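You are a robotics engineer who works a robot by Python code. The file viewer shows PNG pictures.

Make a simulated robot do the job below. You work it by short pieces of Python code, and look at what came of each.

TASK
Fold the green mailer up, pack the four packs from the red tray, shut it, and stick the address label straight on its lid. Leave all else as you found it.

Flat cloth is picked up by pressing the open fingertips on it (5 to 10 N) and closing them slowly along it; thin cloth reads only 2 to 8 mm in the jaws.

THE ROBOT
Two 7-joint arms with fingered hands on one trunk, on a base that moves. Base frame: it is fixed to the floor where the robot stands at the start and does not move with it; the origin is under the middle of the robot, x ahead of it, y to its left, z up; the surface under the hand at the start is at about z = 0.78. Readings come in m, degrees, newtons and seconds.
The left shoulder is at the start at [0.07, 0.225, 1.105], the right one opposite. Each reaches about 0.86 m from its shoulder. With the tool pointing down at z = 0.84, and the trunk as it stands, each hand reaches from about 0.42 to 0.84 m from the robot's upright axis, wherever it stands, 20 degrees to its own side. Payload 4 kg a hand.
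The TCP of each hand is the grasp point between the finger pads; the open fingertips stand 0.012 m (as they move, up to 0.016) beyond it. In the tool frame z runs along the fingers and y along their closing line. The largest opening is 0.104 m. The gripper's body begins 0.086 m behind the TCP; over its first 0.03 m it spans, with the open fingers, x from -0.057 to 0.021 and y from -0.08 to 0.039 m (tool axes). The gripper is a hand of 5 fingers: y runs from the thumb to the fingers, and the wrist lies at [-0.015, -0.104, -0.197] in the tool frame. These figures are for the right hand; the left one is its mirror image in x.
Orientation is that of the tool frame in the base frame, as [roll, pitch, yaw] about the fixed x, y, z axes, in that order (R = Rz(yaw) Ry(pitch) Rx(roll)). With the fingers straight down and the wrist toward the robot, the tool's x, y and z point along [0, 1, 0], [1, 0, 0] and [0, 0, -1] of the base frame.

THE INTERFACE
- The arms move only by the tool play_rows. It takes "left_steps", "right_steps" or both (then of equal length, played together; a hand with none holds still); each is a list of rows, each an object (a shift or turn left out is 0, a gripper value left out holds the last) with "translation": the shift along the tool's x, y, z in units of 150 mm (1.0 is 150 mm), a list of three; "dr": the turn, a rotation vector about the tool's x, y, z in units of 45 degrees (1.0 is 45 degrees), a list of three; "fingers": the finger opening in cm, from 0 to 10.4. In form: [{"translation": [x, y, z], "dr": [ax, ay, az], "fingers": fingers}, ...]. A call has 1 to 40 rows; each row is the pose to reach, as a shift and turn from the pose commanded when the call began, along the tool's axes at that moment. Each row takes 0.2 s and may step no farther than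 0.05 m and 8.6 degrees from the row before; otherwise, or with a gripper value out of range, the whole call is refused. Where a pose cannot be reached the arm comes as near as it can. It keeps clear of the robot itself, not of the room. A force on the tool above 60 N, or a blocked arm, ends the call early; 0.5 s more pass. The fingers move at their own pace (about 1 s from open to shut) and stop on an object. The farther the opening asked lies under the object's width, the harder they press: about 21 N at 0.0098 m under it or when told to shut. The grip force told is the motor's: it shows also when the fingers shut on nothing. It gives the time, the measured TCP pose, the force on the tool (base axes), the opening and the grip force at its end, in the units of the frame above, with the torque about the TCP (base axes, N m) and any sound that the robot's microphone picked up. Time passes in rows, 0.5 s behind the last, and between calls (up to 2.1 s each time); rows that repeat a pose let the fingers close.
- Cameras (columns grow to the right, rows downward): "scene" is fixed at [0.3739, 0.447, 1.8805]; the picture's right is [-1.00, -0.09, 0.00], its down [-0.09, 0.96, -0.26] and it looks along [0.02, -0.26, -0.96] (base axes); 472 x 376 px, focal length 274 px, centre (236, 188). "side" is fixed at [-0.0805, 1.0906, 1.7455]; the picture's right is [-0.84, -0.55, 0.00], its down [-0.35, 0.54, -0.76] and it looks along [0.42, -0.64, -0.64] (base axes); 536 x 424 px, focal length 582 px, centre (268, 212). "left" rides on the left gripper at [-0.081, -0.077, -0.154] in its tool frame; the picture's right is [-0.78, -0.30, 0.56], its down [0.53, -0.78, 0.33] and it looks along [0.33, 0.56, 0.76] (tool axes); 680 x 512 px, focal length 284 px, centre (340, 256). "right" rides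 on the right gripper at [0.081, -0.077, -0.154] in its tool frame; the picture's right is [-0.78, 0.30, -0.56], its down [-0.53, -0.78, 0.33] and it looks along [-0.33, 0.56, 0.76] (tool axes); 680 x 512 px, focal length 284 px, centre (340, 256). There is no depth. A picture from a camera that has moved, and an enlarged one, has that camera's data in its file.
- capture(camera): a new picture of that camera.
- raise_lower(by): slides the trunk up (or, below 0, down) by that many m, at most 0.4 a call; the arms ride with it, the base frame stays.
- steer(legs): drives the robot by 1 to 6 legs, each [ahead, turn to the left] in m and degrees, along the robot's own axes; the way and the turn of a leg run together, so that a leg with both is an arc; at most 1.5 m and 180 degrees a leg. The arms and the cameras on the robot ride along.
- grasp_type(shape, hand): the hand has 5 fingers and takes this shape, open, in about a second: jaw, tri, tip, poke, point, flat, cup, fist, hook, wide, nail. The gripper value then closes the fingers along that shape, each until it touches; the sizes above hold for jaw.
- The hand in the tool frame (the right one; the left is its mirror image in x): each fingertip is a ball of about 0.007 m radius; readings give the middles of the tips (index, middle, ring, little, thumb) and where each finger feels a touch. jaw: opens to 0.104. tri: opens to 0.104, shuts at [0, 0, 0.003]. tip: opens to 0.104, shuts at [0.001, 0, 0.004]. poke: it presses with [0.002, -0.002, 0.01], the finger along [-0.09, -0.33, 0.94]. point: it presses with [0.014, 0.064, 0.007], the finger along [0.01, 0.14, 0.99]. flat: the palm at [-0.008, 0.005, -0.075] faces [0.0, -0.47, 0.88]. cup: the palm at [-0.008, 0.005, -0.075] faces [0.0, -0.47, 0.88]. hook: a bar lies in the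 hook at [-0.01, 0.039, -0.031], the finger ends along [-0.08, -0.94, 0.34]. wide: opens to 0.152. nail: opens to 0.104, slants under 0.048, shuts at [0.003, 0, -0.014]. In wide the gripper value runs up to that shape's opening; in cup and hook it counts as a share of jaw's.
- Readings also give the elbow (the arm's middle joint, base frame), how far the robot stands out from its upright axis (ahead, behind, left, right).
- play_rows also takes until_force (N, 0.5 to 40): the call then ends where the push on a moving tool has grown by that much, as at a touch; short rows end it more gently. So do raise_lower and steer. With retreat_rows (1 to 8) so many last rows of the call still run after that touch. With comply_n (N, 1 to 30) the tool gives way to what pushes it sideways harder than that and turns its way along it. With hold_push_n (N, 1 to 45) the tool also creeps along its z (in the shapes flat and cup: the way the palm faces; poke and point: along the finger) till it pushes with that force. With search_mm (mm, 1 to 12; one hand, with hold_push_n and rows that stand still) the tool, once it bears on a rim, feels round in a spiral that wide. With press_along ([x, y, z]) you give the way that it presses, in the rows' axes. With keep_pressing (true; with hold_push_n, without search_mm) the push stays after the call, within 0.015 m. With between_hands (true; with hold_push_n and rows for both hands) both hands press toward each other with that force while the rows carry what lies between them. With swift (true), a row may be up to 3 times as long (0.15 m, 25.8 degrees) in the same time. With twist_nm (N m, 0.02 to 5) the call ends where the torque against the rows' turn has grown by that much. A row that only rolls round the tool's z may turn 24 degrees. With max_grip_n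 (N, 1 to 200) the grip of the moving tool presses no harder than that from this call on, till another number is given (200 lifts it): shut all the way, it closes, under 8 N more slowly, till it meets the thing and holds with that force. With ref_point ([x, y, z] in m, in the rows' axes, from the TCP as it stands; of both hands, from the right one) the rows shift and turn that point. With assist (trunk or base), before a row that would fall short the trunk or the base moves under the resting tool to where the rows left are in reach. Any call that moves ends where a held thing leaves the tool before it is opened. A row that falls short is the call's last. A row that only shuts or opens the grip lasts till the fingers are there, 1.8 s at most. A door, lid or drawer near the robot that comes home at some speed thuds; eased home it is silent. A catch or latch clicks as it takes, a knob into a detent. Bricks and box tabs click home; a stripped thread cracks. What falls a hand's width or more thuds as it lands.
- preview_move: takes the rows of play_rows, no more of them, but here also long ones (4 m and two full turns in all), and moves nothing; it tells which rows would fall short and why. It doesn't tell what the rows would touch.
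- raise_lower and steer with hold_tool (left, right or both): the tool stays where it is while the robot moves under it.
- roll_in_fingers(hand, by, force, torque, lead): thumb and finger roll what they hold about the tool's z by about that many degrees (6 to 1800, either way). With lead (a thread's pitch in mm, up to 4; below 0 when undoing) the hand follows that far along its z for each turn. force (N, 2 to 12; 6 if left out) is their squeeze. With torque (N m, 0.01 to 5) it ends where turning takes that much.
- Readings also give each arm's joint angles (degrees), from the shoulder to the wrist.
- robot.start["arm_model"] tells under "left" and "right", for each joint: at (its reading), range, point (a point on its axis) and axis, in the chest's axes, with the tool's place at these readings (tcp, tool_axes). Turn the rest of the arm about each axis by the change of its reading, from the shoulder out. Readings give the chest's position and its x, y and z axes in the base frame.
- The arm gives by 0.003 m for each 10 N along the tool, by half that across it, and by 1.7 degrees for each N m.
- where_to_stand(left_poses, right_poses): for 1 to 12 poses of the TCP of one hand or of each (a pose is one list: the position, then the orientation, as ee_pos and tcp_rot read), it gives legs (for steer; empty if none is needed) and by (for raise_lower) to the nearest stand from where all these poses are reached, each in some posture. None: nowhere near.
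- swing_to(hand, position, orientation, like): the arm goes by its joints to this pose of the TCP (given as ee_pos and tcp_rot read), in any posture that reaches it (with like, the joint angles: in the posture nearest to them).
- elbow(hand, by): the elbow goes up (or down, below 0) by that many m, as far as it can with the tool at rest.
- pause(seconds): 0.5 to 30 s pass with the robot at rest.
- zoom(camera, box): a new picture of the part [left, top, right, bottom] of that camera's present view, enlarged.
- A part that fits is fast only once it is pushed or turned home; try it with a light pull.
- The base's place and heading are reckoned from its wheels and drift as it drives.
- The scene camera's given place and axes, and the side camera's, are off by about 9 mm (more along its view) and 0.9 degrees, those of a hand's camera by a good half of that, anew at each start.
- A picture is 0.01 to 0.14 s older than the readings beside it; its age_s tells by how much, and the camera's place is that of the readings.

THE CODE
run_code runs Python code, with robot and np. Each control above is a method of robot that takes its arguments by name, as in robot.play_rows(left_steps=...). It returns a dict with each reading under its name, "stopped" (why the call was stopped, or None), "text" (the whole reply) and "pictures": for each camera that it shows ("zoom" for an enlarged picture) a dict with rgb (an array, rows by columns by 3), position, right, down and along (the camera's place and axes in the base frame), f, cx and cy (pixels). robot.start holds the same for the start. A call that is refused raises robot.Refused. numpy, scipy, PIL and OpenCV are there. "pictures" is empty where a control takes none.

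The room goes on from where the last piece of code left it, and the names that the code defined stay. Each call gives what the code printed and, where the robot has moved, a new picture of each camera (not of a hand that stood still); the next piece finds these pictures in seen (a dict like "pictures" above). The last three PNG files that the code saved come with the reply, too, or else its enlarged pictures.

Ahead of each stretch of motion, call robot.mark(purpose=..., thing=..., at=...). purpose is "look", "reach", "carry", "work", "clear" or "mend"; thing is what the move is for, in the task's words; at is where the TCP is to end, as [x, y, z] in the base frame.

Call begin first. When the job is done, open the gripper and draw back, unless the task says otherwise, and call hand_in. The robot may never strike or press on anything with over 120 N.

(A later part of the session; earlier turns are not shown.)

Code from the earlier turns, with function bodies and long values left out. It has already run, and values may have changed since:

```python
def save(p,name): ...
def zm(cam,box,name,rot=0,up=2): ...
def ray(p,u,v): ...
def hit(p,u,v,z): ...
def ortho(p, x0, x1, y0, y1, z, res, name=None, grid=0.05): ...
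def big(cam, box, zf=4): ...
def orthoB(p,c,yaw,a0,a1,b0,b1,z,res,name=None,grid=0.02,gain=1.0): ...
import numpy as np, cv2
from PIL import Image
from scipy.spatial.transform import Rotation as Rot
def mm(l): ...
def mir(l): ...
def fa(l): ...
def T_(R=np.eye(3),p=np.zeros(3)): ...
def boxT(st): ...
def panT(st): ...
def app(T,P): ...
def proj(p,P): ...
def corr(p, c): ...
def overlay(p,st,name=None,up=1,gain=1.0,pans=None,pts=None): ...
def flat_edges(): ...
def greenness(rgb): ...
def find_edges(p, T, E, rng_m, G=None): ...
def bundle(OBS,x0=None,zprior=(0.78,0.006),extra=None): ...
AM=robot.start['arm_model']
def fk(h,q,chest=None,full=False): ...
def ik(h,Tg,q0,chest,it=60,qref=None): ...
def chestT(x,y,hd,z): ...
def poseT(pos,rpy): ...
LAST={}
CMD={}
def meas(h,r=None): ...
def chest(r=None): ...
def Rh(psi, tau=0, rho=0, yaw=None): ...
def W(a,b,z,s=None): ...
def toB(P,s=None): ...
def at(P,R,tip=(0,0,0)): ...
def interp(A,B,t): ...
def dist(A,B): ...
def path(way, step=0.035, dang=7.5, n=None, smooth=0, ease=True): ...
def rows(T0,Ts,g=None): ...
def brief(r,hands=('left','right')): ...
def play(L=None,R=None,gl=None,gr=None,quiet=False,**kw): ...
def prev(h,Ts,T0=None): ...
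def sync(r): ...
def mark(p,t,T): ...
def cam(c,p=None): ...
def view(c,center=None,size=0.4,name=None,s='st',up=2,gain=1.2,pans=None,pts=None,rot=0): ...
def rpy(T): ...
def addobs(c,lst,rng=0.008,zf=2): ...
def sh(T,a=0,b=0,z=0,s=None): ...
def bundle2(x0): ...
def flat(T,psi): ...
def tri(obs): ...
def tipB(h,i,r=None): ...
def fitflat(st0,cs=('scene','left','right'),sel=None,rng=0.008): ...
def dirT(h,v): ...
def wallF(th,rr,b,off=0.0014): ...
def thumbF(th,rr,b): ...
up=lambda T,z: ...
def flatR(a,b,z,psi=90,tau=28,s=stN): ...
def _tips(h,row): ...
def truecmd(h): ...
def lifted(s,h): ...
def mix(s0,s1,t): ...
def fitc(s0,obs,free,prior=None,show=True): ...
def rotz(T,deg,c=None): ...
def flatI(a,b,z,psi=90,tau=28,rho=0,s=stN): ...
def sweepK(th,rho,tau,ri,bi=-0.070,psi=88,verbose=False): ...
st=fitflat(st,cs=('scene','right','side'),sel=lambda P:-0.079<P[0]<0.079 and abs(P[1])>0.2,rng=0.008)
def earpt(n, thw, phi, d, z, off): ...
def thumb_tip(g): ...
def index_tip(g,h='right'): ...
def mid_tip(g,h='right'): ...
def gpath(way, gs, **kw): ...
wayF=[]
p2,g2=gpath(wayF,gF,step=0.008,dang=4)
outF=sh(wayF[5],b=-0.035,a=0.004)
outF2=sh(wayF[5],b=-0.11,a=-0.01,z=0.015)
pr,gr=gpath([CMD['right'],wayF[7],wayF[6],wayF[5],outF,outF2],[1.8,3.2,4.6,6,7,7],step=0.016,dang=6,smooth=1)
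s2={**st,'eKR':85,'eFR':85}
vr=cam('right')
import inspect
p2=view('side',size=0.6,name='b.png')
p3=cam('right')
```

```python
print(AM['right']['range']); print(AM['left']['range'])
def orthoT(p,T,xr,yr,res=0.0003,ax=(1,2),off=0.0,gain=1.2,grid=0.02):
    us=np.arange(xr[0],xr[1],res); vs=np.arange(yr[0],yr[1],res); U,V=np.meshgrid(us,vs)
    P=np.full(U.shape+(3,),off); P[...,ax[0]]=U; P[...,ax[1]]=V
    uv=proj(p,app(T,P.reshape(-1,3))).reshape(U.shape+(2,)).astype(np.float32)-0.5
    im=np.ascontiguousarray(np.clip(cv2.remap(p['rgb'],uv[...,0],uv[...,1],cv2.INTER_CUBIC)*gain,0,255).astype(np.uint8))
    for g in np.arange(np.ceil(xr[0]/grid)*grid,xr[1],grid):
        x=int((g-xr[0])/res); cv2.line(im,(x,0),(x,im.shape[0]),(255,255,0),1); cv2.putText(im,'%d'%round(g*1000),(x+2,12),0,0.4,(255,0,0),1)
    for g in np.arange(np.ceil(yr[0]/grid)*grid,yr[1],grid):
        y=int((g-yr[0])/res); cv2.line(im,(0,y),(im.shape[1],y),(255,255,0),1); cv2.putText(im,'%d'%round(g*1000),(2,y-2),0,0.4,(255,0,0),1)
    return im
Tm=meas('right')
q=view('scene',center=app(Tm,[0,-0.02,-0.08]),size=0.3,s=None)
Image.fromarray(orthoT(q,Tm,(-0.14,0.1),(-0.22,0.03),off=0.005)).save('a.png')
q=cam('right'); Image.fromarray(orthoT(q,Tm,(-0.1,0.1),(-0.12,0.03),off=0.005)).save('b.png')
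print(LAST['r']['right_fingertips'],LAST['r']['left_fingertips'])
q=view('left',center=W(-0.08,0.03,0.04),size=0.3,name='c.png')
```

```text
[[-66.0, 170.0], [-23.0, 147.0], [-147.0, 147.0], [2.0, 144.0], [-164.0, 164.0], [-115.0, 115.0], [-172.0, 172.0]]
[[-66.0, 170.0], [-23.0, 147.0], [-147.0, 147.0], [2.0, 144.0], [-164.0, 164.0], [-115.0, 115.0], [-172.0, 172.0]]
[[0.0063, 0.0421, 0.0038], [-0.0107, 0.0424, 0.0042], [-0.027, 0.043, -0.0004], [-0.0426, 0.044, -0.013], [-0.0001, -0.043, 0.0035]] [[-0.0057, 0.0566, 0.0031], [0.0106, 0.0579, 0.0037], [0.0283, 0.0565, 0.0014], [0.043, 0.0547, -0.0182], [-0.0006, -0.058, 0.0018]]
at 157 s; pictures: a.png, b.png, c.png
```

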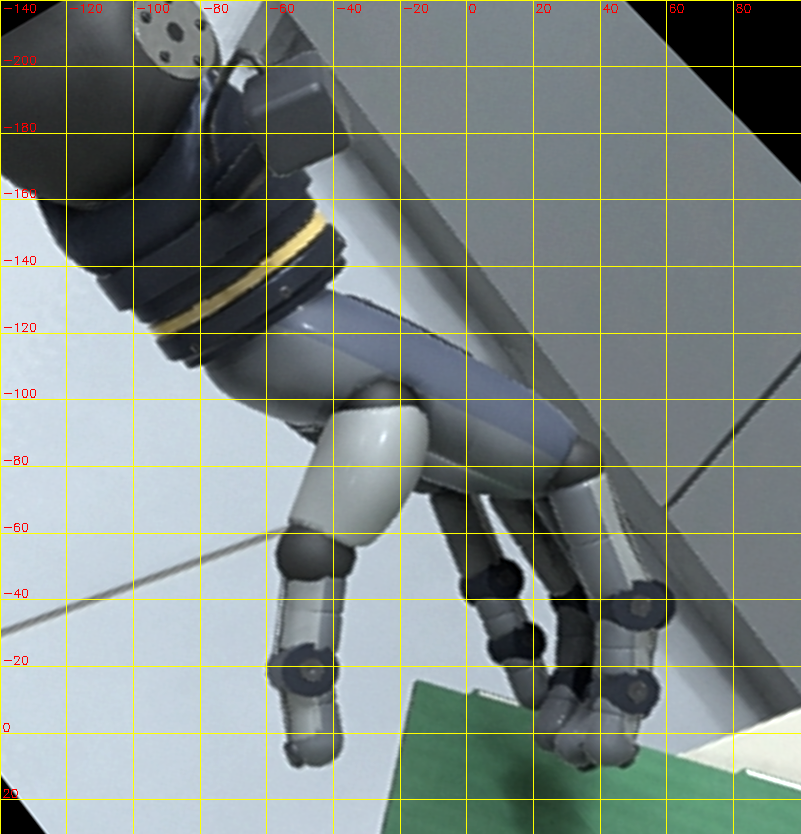

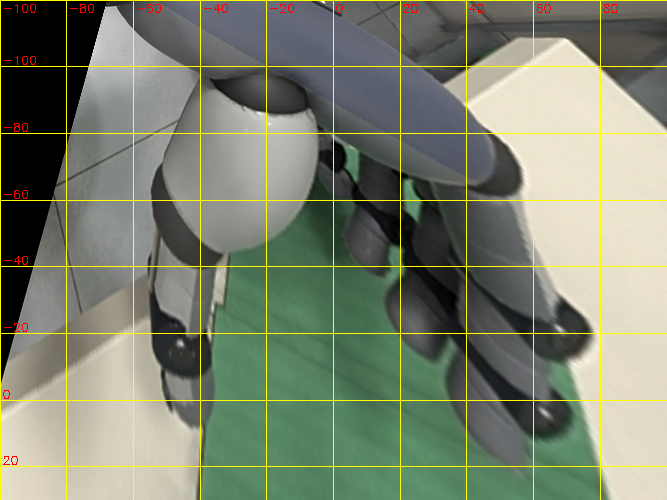

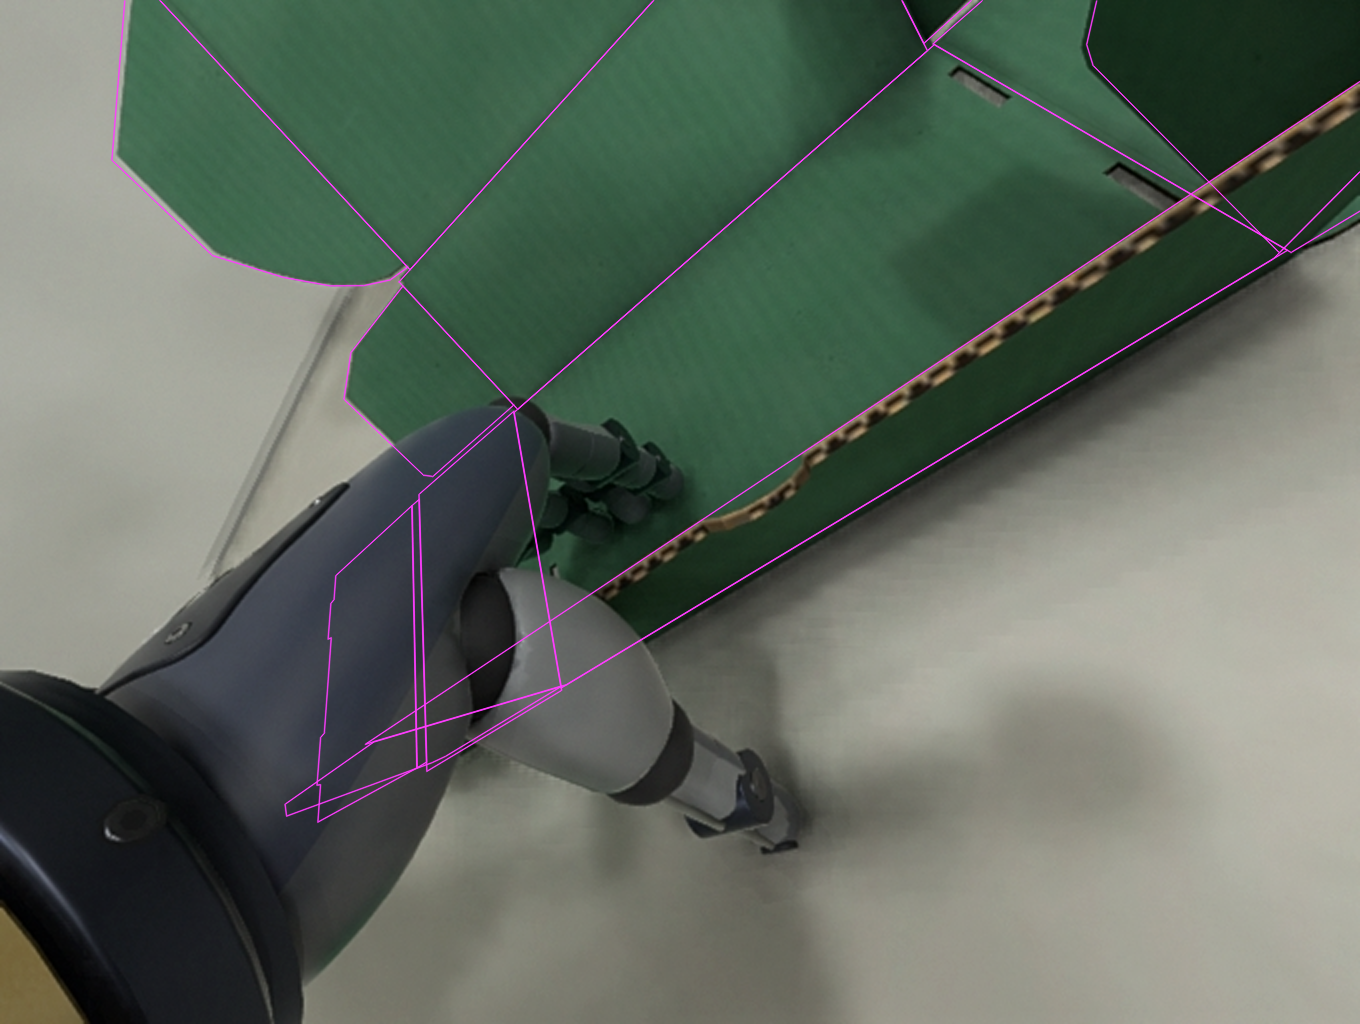

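```python
def chainpt(th,al,rho,off=8.4):
    # (s,z) mm of a point rho along the inner wall, off outside its printed face; th outer wall angle, al fold of the inner wall
    d=lambda t:np.array([np.cos(np.radians(t)),np.sin(np.radians(t))])
    h3=np.array([124.1,1.4])+84.4*d(th)+7*d(th+al/2)
    return h3+rho*d(th+al)+off*d(th+al-90)
def sidepose(h,sz,tau,g,a,psi=90,rho=0):
    sg=-1 if h=='right' else 1
    tip=mid_tip(g/100,h)*[0,1,1]
    return at(W(a,sg*sz[0]/1000,sz[1]/1000),Rh(-sg*psi,tau,-sg*rho),tip)
e1,e2=toB([0.148,0,0.78]),toB([0.24,-0.47,0.78])
sedge=lambda a:-(e1[1]+(a-e1[0])/(e2[0]-e1[0])*(e2[1]-e1[1]))
print([ (a,round(sedge(a),3)) for a in(-0.07,-0.05,-0.034,-0.019)])
for tau0 in (40,50):
  for psi0 in (90,75):
    way=[CMD['right'],sidepose('right',(300,75),30,6,-0.06,55,25),sidepose('right',(335,15),tau0,5,-0.062,psi0),sidepose('right',(283,-38),tau0,5,-0.062,psi0)]
    Ts=path(way,smooth=1)
    Ts2=path([way[-1]]+[sidepose('right',chainpt(th,al,58),ta,g,a,ps) for th,al,ta,g,a,ps in [(20,0,tau0,5.5,-0.058,psi0),(45,0,tau0,6,-0.045,psi0),(70,0,tau0,7,-0.03,85),(90,0,tau0,7,-0.02,90),(90,60,33,7,-0.012,90),(90,120,8,5.5,-0.012,90),(90,180,0,1,-0.012,90)]])
    print(tau0,psi0,len(Ts),len(Ts2)); print(prev('right',(Ts+Ts2)[:40])[:600])
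    q=np.array(LAST['r']['right_joint angles']); out=[]
    for i,T in enumerate(Ts+Ts2):
        q,e,P=ik('right',T,q,chest())
        if i%5==0 or i==len(Ts)-1: print('  ',i,np.round(q).astype(int),round(e*1000,1),np.round(P[3],2))
```

```text
[(-0.07, np.float64(0.23)), (-0.05, np.float64(0.248)), (-0.034, np.float64(0.262)), (-0.019, np.float64(0.276))]
40 90 17 15
every row is in reach
right fingertips at the last pose, as now bent (base frame): [[0.344, -0.236, 0.808], [0.358, -0.246, 0.808], [0.371, -0.255, 0.812], [0.384, -0.263, 0.825], [0.298, -0.307, 0.809]]
   0 [-59  36   5 131 124   5 -29] 0.0 [-0.3  -0.34  1.05]
   5 [-54  31  24 120 121 -37 -49] 0.0 [-0.29 -0.32  1.03]
   10 [-43  38  27 105 124 -65 -80] 0.0 [-0.25 -0.37  1.01]
   15 [ -21   37   10   79  120  -86 -112] 0.0 [-0.16 -0.4   0.96]
   16 [ -19   36    8   78  119  -85 -113] 0.0 [-0.16 -0.39  0.95]
   20 [-26  41  15 101 122 -77 -95] 0.0 [-0.19 -0.41  0.98]
   25 [ -6  43  -6 115 106 -59 -68] 0.0 [-0.11 -0.44  0.96]
   30 [ 16  42 -33 116  67 -67 -34] 0.0 [-0.02 -0.46  0.97]
40 75 16 15
every row is in reach
right fingertips at the last pose, as now bent (base frame): [[0.344, -0.236, 0.808], [0.358, -0.246, 0.808], [0.371, -0.255, 0.812], [0.384, -0.263, 0.825], [0.298, -0.307, 0.809]]
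   0 [-59  36   5 131 124   5 -29] 0.0 [-0.3  -0.34  1.05]
   5 [-55  31  24 121 121 -36 -49] 0.0 [-0.29 -0.32  1.03]
   10 [-45  35  28 107 123 -62 -80] 0.0 [-0.26 -0.35  1.01]
   15 [ -29   29   16   86  119  -73 -111] 0.0 [-0.2  -0.34  0.95]
   20 [-35  36  21 115 118 -62 -86] 0.0 [-0.22 -0.37  0.98]
   25 [  0  43 -14 116  98 -55 -61] 0.0 [-0.08 -0.45  0.96]
   30 [ 17  43 -36 115  64 -68 -33] 0.0 [-0.02 -0.47  0.97]
50 90 18 16
every row is in reach
right fingertips at the last pose, as now bent (base frame): [[0.344, -0.236, 0.808], [0.358, -0.246, 0.808], [0.371, -0.255, 0.812], [0.384, -0.263, 0.825], [0.298, -0.307, 0.809]]
   0 [-59  36   5 131 124   5 -29] 0.0 [-0.3  -0.34  1.05]
   5 [-55  31  23 121 121 -35 -48] 0.0 [-0.29 -0.32  1.03]
   10 [-44  36  27 105 125 -64 -78] 0.0 [-0.25 -0.36  1.  ]
   15 [ -18   36   12   70  127  -96 -116] 0.0 [-0.15 -0.4   0.95]
   17 [ -14   32    8   66  123  -94 -119] 0.0 [-0.13 -0.38  0.93]
   20 [ -22   35   14   87  127  -88 -106] 0.0 [-0.17 -0.38  0.95]
   25 [-14  35   6 108 120 -68 -84] 0.0 [-0.14 -0.39  0.94]
   30 [  9  43 -24 118  79 -61 -44] 0.0 [-0.05 -0.46  0.96]
50 75 16 16
every row is in reach
right fingertips at the last pose, as now bent (base frame): [[0.344, -0.236, 0.808], [0.358, -0.246, 0.808], [0.371, -0.255, 0.812], [0.384, -0.263, 0.825], [0.298, -0.307, 0.809]]
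   0 [-59  36   5 131 124   5 -29] 0.0 [-0.3  -0.34  1.05]
   5 [-55  31  24 120 121 -37 -49] 0.0 [-0.29 -0.32  1.03]
   10 [-43  33  28 103 126 -66 -85] 0.0 [-0.25 -0.34  0.99]
   15 [ -24   26   17   75  125  -83 -118] 0.0 [-0.17 -0.33  0.93]
   20 [-32  29  21 107 125 -69 -96] 0.0 [-0.21 -0.34  0.95]
   25 [ -6  40  -6 114 106 -59 -70] 0.1 [-0.1  -0.43  0.95]
   30 [ 15  41 -33 116  66 -68 -34] 0.0 [-0.02 -0.46  0.96]
at 157 s; pictures: scene, side
```

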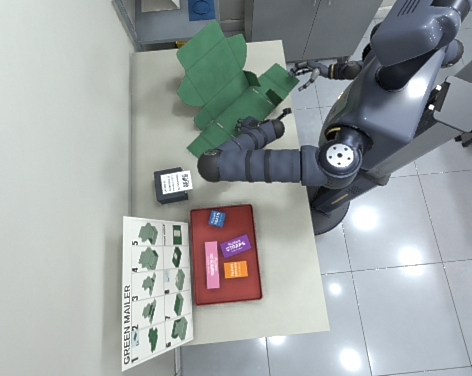

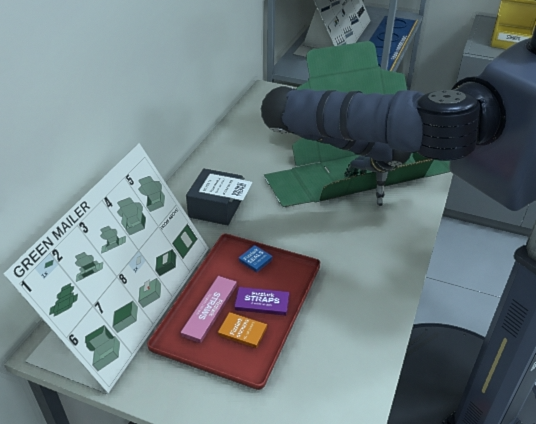

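```python
Tc=truecmd('left'); Tm=meas('left')
print(toB(Tc[:3,3]),toB(Tm[:3,3]))
for T in (Tc,Tm): print(np.degrees(Rot.from_matrix(Rh(0).T@T[:3,:3]).as_rotvec()))
print([tipB('left',i).tolist() for i in range(5)])
q=view('scene',center=W(-0.03,-0.25,0),size=0.25,s=None)
Image.fromarray(orthoT(q,boxT(st),(-0.12,0.1),(-0.34,-0.16),ax=(0,1),off=0.0,res=0.00025)).save('a.png')
print(dist(truecmd('right'),CMD['right']))
```

```text
[-0.0967  0.0552 -0.004 ] [-0.089   0.0527  0.0127]
[ 4.0148 -0.0142 -0.4109]
[-0.8995  0.1045 -0.5689]
[[-32.3, 47.6, 10.5], [-31.1, 63.9, 9.9], [-32.7, 81.5, 12.2], [-35.0, 96.2, 31.8], [-146.9, 51.5, 10.0]]
(np.float64(0.0002731289346517156), np.float64(0.009588843451176953))
at 157 s; pictures: scene, side, a.png
```

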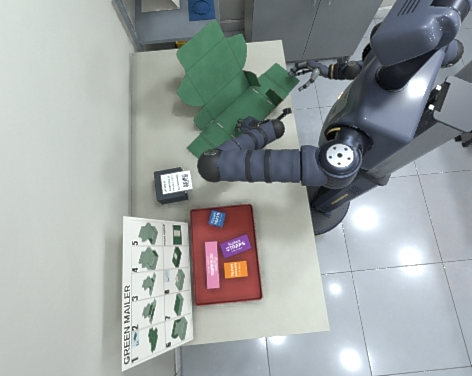

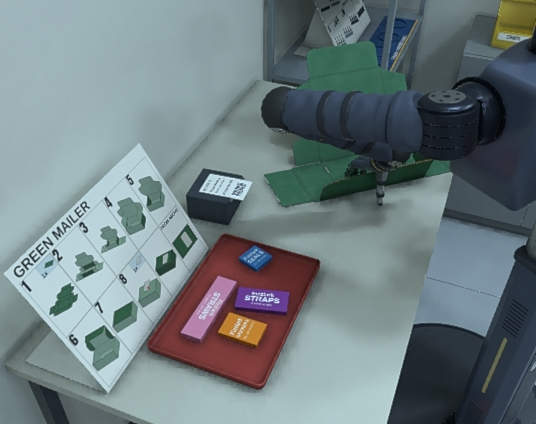

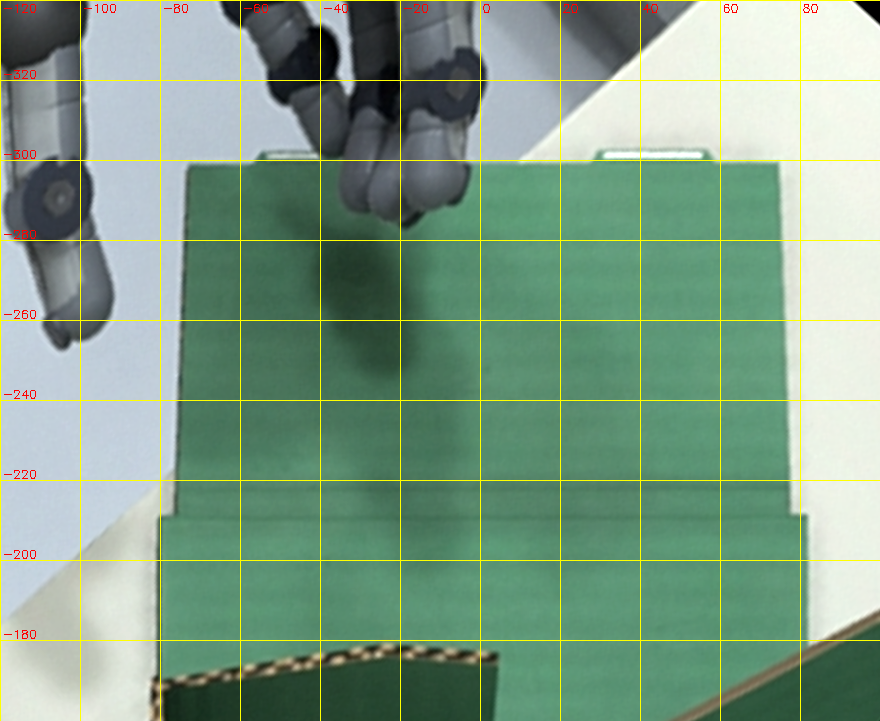

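```python
brief(LAST['r'])
sft=W(0,-0.0015,0); st['x'],st['y']=sft[0],sft[1]
CMD['left']=Tc
def Lp(g,dz,da): return at(W(-0.031+da,0.0654,0.0099-dz),Rh(0.4,-4),(0.0106,g/200+0.008,0.0037))
L=path([Tc,Lp(10,0.0035,-0.001)],n=3)+[Lp(g,0.0035,-0.001) for g in (9.5,9,8.5,8,7.5,7,7)]+[interp(Lp(7,0.0035,-0.001),Lp(7,0.016,-0.005),t) for t in (0.25,0.5,0.75,1)]
gl=[10]*3+[10,9.5,9,8.5,8,7.5,7]+[7]*4
RW=[CMD['right'],sidepose('right',(302,78),28,6,-0.06,50,25),sidepose('right',(338,15),45,5,-0.062,80),sidepose('right',(283,-41),45,5,-0.062,80)]
Rr=path(RW,smooth=1,dang=8)
# clearance of the right hand's tips over the sheet on the way
for i,T in enumerate(Rr):
    g=np.interp(i,[0,8],[0.07,0.05]); print(i,[np.round(toB(app(T,p))*1000).astype(int).tolist() for p in (index_tip(g),(-0.0426,g/2+0.009,-0.013),thumb_tip(g))])
```

```text
t=156.7 stopped=None
 l B=[-89.   52.7  12.7] F_B=[ 2.9 -0.  32.6] gap=0.0992 gf=0.0 q=[79, 26, -128, 126, 14, -74, 112] err=5.5mm 1.4deg
 r B=[ -79.3 -235.9   67.1] F_B=[-0.8 -0.8  0.1] gap=0.0707 gf=0.1 q=[-58, 36, 2, 132, 126, 9, -29] err=0.7mm 0.4deg
  | left_still pressing with: 34
  | left_touch: [-, [0.0089, 0.06, 0.0115], -, -, -]
  | right joints allow a turn about the tool's z of: [40.0, -200.0]
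0 [[-37, -246, 73], [-45, -284, 39], [-120, -226, 65]]
1 [[-40, -252, 75], [-42, -293, 43], [-121, -241, 61]]
2 [[-43, -258, 77], [-38, -301, 48], [-120, -257, 58]]
3 [[-46, -265, 78], [-36, -308, 53], [-120, -272, 56]]
4 [[-50, -272, 79], [-34, -315, 57], [-119, -287, 53]]
5 [[-54, -279, 80], [-33, -322, 62], [-117, -302, 52]]
6 [[-58, -286, 79], [-32, -328, 64], [-114, -316, 49]]
7 [[-62, -294, 74], [-30, -333, 63], [-110, -329, 42]]
8 [[-65, -302, 68], [-29, -338, 62], [-105, -342, 35]]
9 [[-67, -310, 62], [-28, -343, 61], [-100, -354, 28]]
10 [[-67, -317, 50], [-25, -346, 52], [-93, -363, 12]]
11 [[-67, -324, 38], [-23, -349, 44], [-85, -371, -3]]
12 [[-68, -326, 20], [-22, -347, 30], [-77, -373, -24]]
13 [[-68, -318, -4], [-22, -337, 9], [-70, -366, -49]]
14 [[-68, -295, -28], [-22, -314, -14], [-70, -343, -72]]
15 [[-68, -282, -41], [-22, -301, -28], [-70, -330, -86]]
at 157 s; pictures: none, as the robot has not moved
```

```python
mark('reach','green mailer, right side wall',Rr[-1])
gr=list(np.interp(range(len(Rr)),[0,4],[6.6,5]))
r=play(L=L,R=Rr,gl=gl,gr=gr)
print([tipB('left',i).tolist() for i in range(5)])
st['F']=88
p1=view('scene',size=0.6,name='a.png'); p2=view('left',center=W(-0.03,-0.06,0.04),size=0.35,name='b.png',up=1.5); p3=cam('right'); overlay(p3,st,'c.png',up=1.5,gain=1.2);
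```

```text
!! off left 0.01600987944138777 3.024660310212023
t=160.4 stopped=None
 l B=[-71.   53.8  14.7] F_B=[ 4.   3.7 27.4] gap=0.0616 gf=1.4 q=[81, 26, -126, 124, 19, -71, 110] err=0.0mm 0.0deg
 r B=[ -65.5 -314.3  -60.1] F_B=[ -0.7 -13.5   0.1] gap=0.0487 gf=0.1 q=[-24, 30, 14, 76, 124, -83, -116] err=6.3mm 1.2deg
  | left_touch: [[-0.0086, 0.0418, 0.01], [0.0093, 0.041, 0.011], -, -, [-0.0084, -0.0211, -0.0685]]
  | right_touch: [-, [-0.0093, 0.059, -0.0304], -, -, -]
  | left joints allow a turn about the tool's z of: [60.0, -90.0]
  | right joints allow a turn about the tool's z of: [120.0, -80.0]
[[-30.5, 49.5, 10.4], [-30.3, 66.3, 11.0], [-41.0, 82.2, 12.9], [-38.0, 96.2, 25.8], [-107.1, 53.0, 12.3]]
at 160 s; pictures: scene, right, left, side, a.png, b.png, c.png
```

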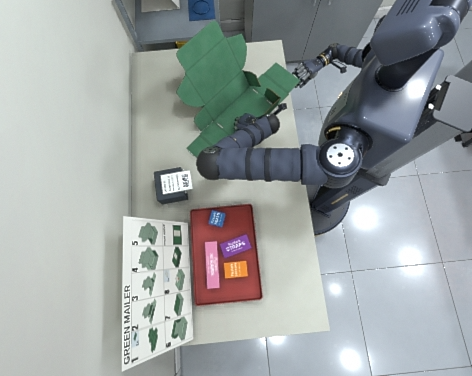

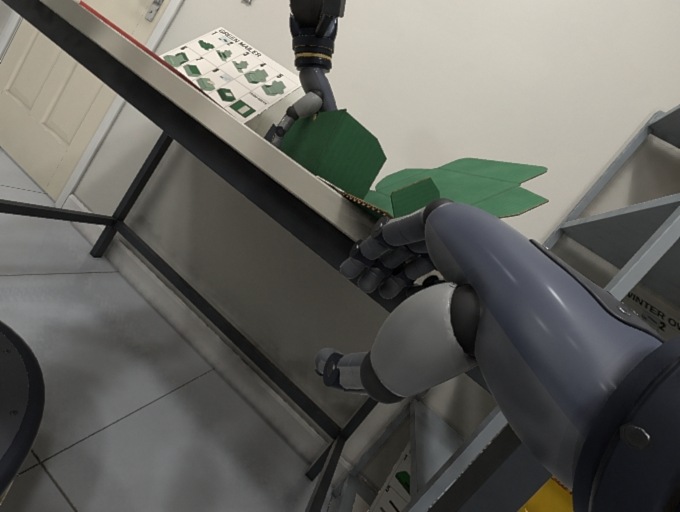

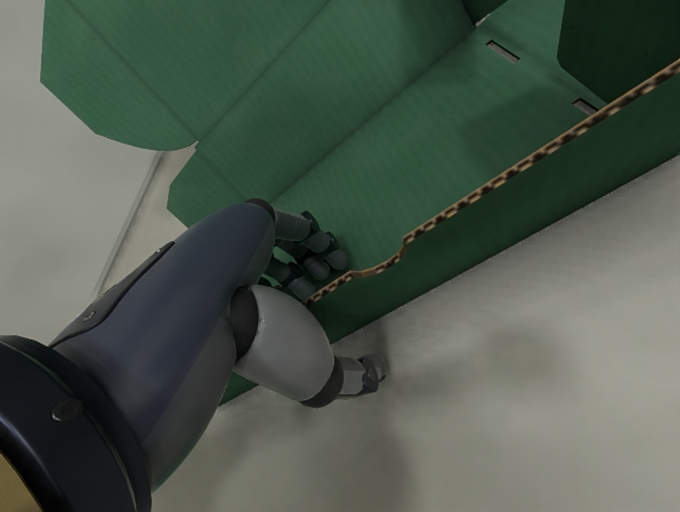

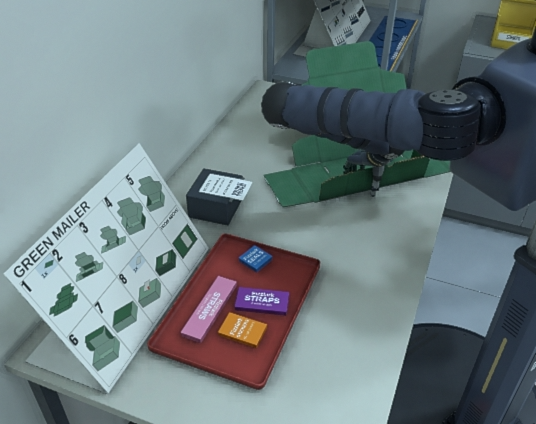

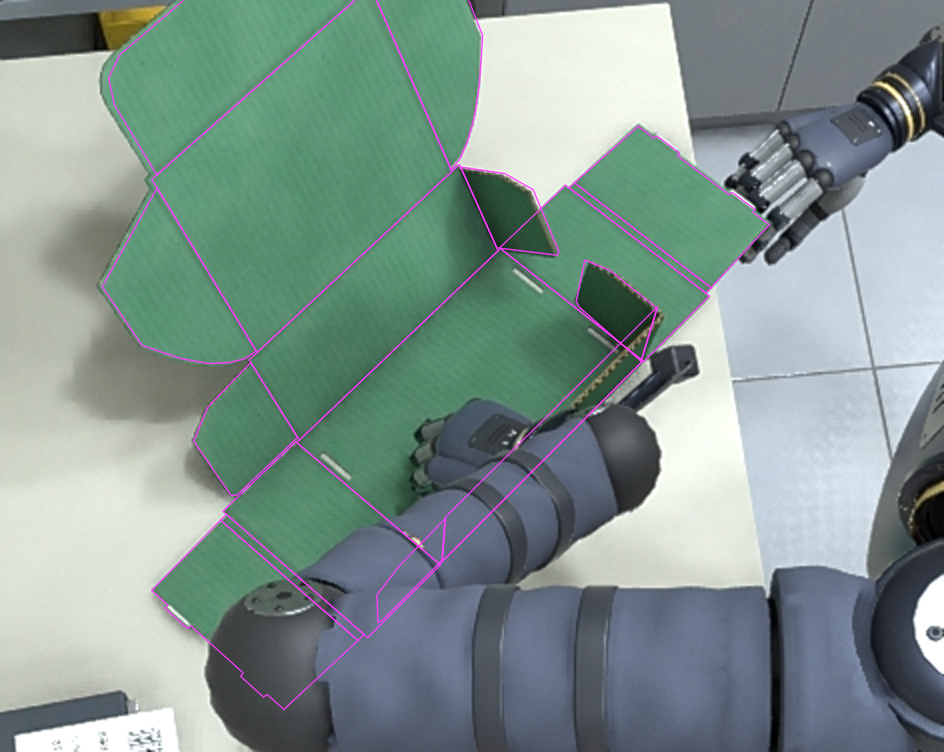

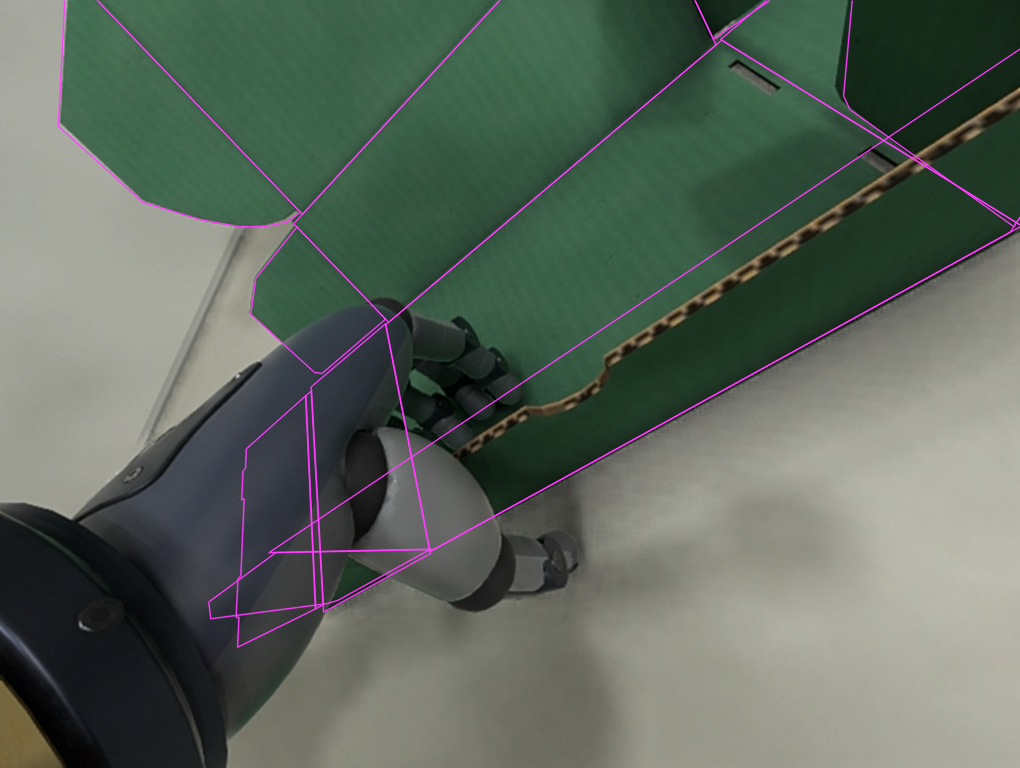

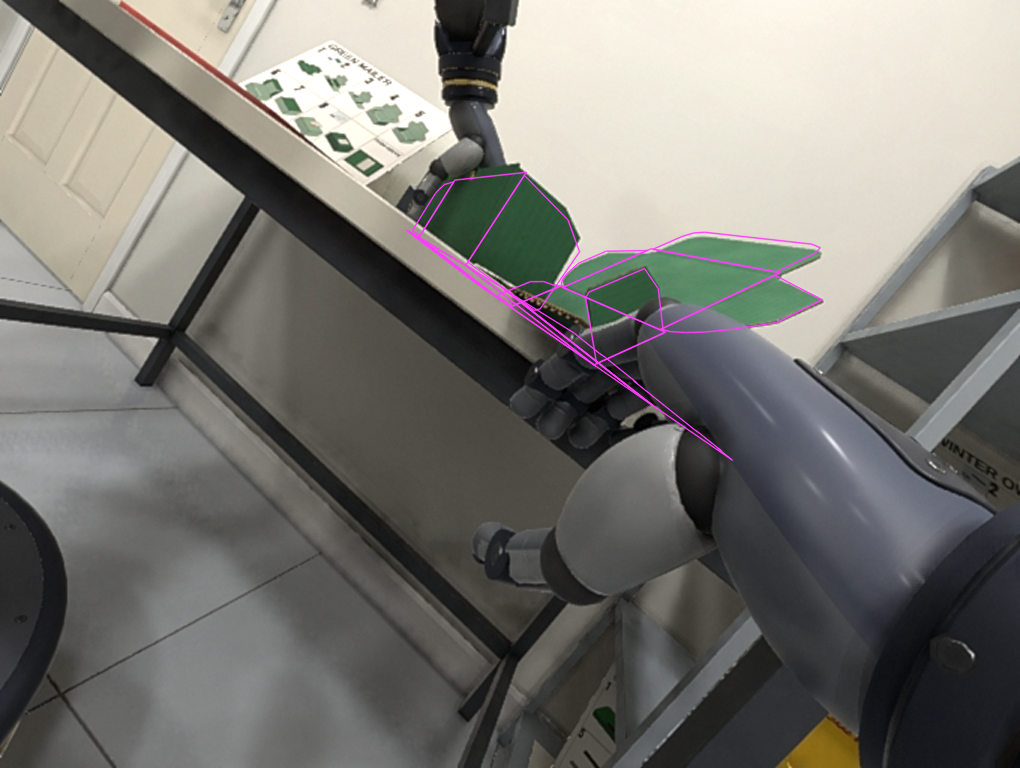

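```python
CMD['left']=L[-1]
sft=W(0,0.0015,0); st['x'],st['y']=sft[0],sft[1]; st['F']=80
pol=lambda r,t:(124.1+r*np.cos(np.radians(t)),1.4+r*np.sin(np.radians(t)))
spec=[((288,-30),47,7,-0.062,80),((287,-8),48,8.5,-0.062,80),(pol(162,10),48,9,-0.06,80),(pol(160,25),48,9,-0.055,81),(pol(158,42),48,9,-0.045,83),(pol(157,58),48,8.5,-0.035,86),(pol(156,73),48,8,-0.025,88),(chainpt(90,3,64),47,7.5,-0.018,90)]
way=[CMD['right']]+[sidepose('right',*s) for s in spec]; gs=[5]+[s[2] for s in spec]
Ts,G=gpath(way,gs,step=0.018,dang=5)
print(len(Ts)); mark('work','green mailer, right side wall',Ts[-1])
r=play(R=Ts,gr=G)
st.update(oR=90)
p1=view('scene',size=0.5,name='a.png'); p2=view('left',center=W(-0.0,-0.1,0.07),size=0.35,name='b.png',up=1.5); p3=cam('right'); overlay(p3,st,'c.png',up=1.5,gain=1.2);
```

```text
18
t=164.8 stopped=None
 l B=[-71.5  52.5  14.8] F_B=[ 4.4  3.  27.7] gap=0.0653 gf=0.6 q=[80, 26, -126, 124, 19, -71, 110] err=15.9mm 3.2deg
 r B=[ -17.2 -160.2  126.6] F_B=[-0.2 -0.7  0.4] gap=0.0754 gf=0.0 q=[-12, 39, 2, 111, 120, -64, -81] err=2.3mm 0.4deg
  | left_touch: [[-0.0106, 0.0435, 0.0115], [0.0096, 0.0415, 0.0107], -, -, [-0.0092, -0.0211, -0.0672]]
  | right_touch: [[0.0099, 0.0485, 0.0114], -, -, -, -]
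  | right joints allow a turn about the tool's z of: [50.0, -140.0]
at 165 s; pictures: scene, right, left, side, a.png, b.png, c.png
```

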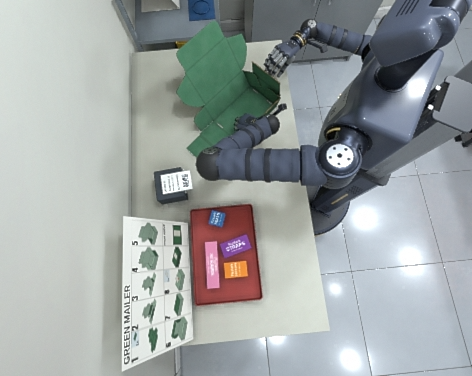

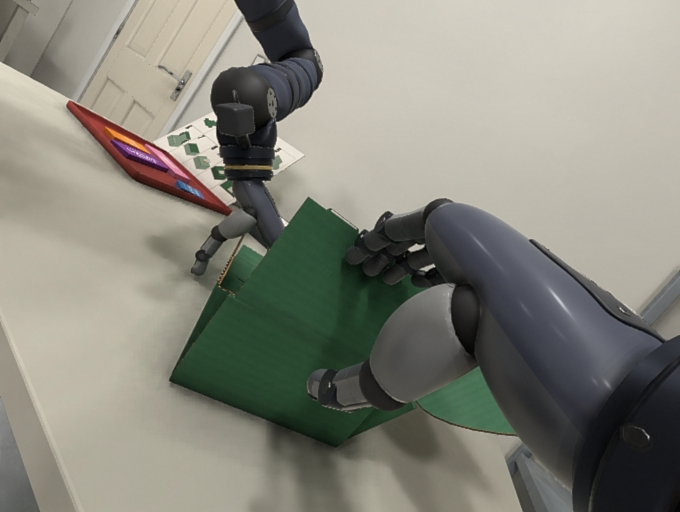

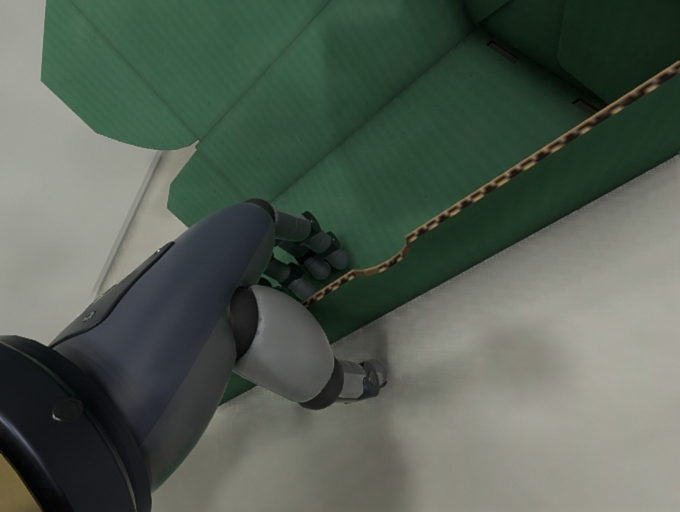

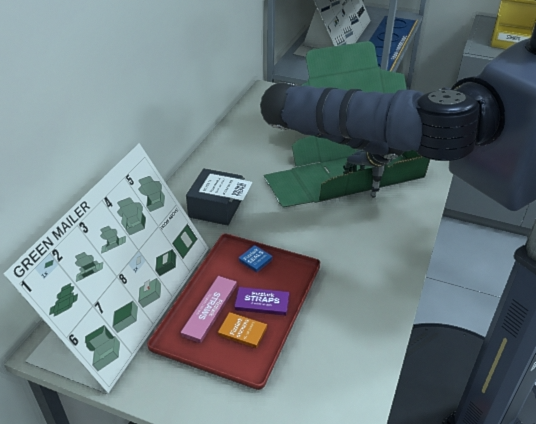

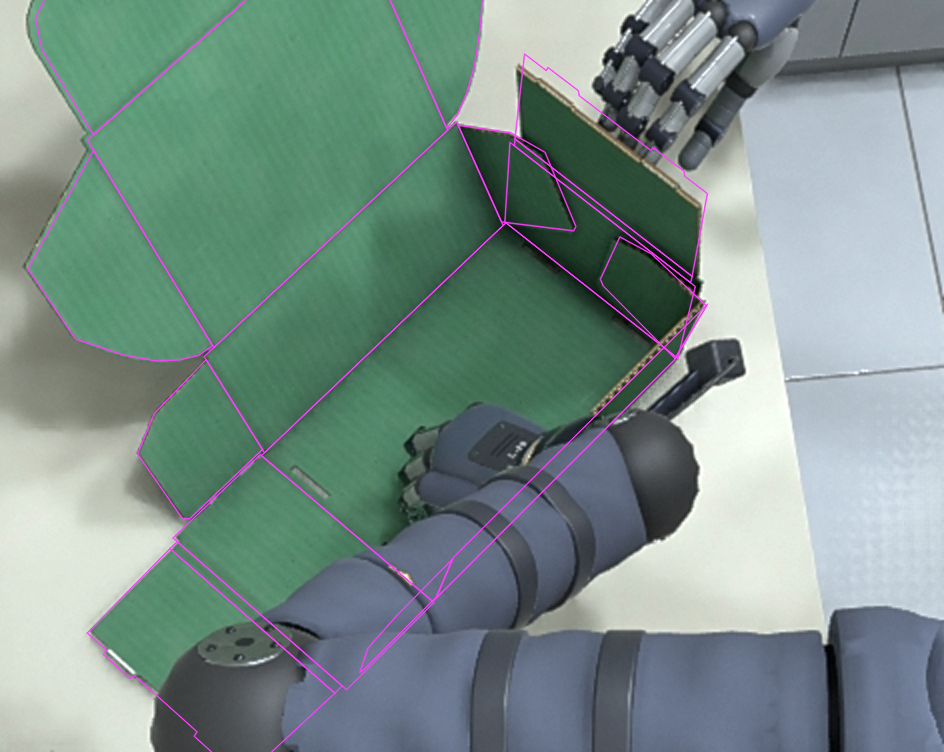

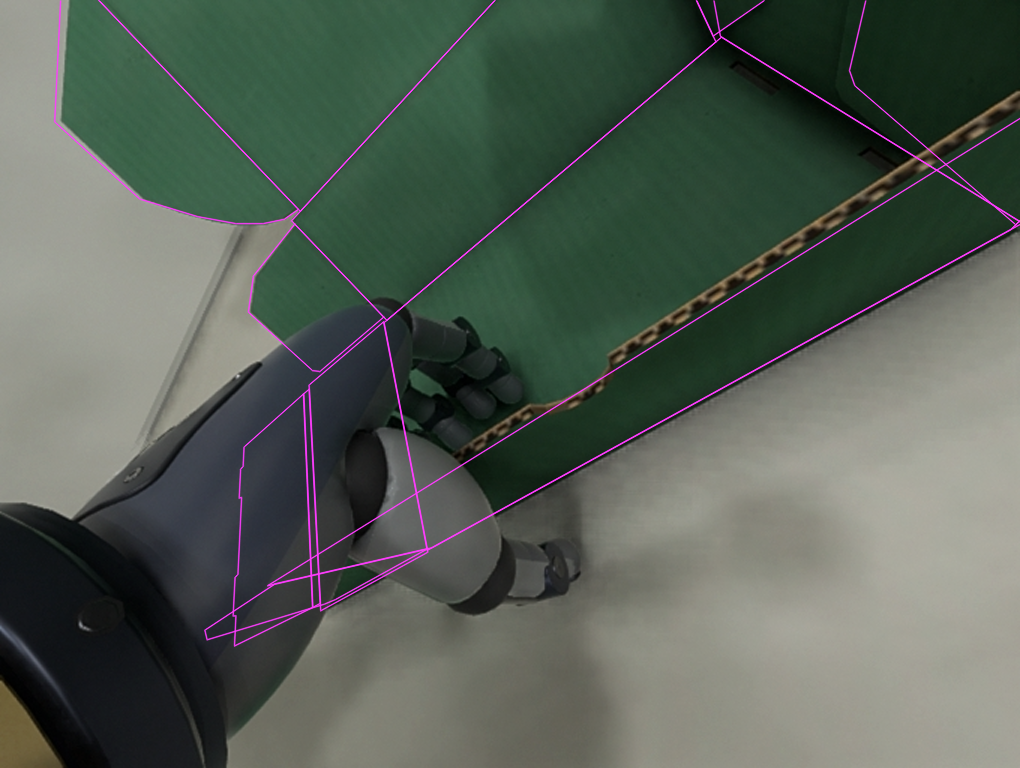

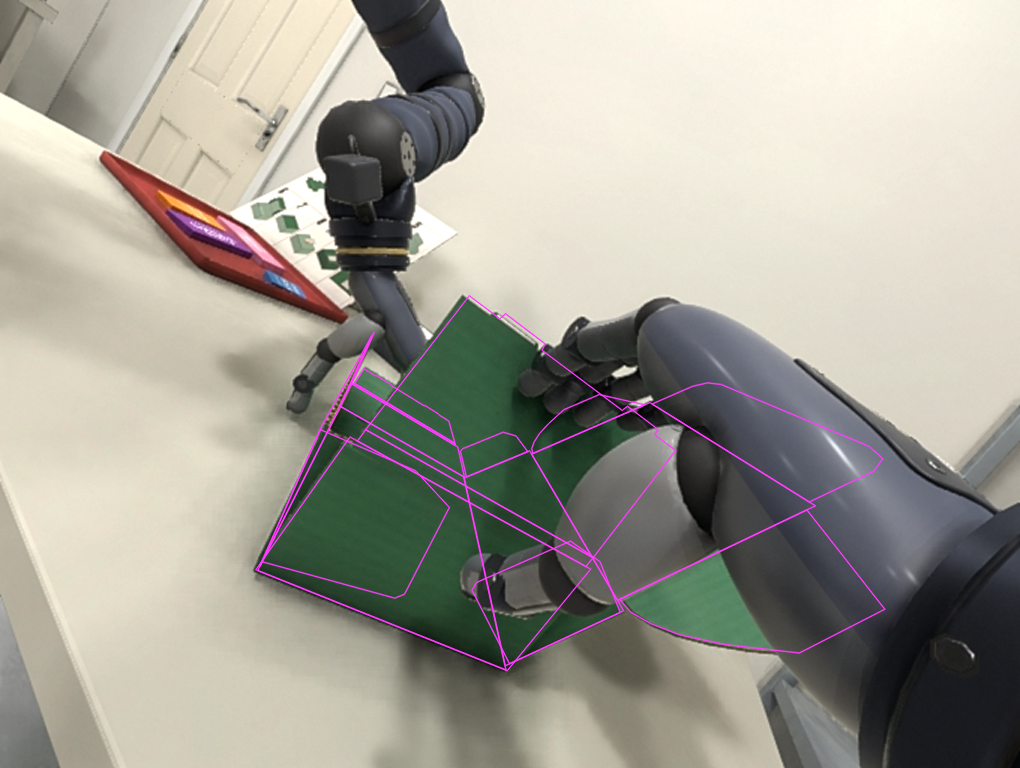

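```python
def rollspec(al,rho,tau,th_s,a=-0.014,th=90):
    p=chainpt(th,al,rho); g=((th_s-p[0])/np.cos(np.radians(tau))-15)/10
    return (p,tau,float(min(g,9)),a,90)
spec=[(chainpt(90,20,64),45,7.3,-0.016,90),rollspec(40,64,41,156),rollspec(60,63,35,142),rollspec(80,62,27,135),rollspec(100,62,19,134)]
for s in spec: print(np.round(s[0]),s[1:3],np.round(toB(app(sidepose('right',*s),thumb_tip(s[2]/100)))*1000))
way=[CMD['right']]+[sidepose('right',*s) for s in spec]; gs=[7.5]+[s[2] for s in spec]
Ts,G=gpath(way,gs,step=0.010,dang=3.5)
print(len(Ts)); mark('work','green mailer, right inner wall',Ts[-1])
r=play(R=Ts,gr=G)
st.update(sR=50,iR=50)
p1=view('scene',center=W(0,-0.07,0.05),size=0.3,name='a.png',gain=1.6,s=None); p2=view('side',center=W(-0.0,-0.1,0.07),size=0.3,name='b.png',up=1.5,gain=1.8,s=None); p3=cam('right'); overlay(p3,st,'c.png',up=1.5,gain=1.5);
```

```text
[109. 156.] (45, 7.3) [ -16. -173.   95.]
[ 87. 147.] (41, 7.6422947991003785) [ -14. -157.   88.]
[ 70. 131.] (35, 7.260229671489813) [ -14. -143.   82.]
[ 60. 110.] (27, 6.9173288551930865) [ -14. -136.   74.]
[56. 88.] (19, 6.726071754506963) [ -14. -135.   63.]
12
t=167.7 stopped=None
 l B=[-72.1  53.7  14.9] F_B=[ 3.   3.5 25.3] gap=0.0667 gf=0.5 q=[80, 26, -126, 124, 19, -71, 110] err=15.7mm 3.5deg
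 r B=[-15.2 -93.5  85.7] F_B=[-0.7  1.  15.2] gap=0.0708 gf=0.1 q=[8, 42, -24, 118, 81, -58, -46] err=7.8mm 1.6deg
  | left_touch: [[-0.0107, 0.044, 0.0111], [0.0087, 0.042, 0.0108], -, -, [-0.0091, -0.0226, -0.0685]]
  | right_touch: [[0.0089, 0.0454, 0.0108], [-0.0093, 0.0481, 0.0105], -, -, -]
  | right joints allow a turn about the tool's z of: [120.0, -180.0]
at 168 s; pictures: scene, right, side, a.png, b.png, c.png
```

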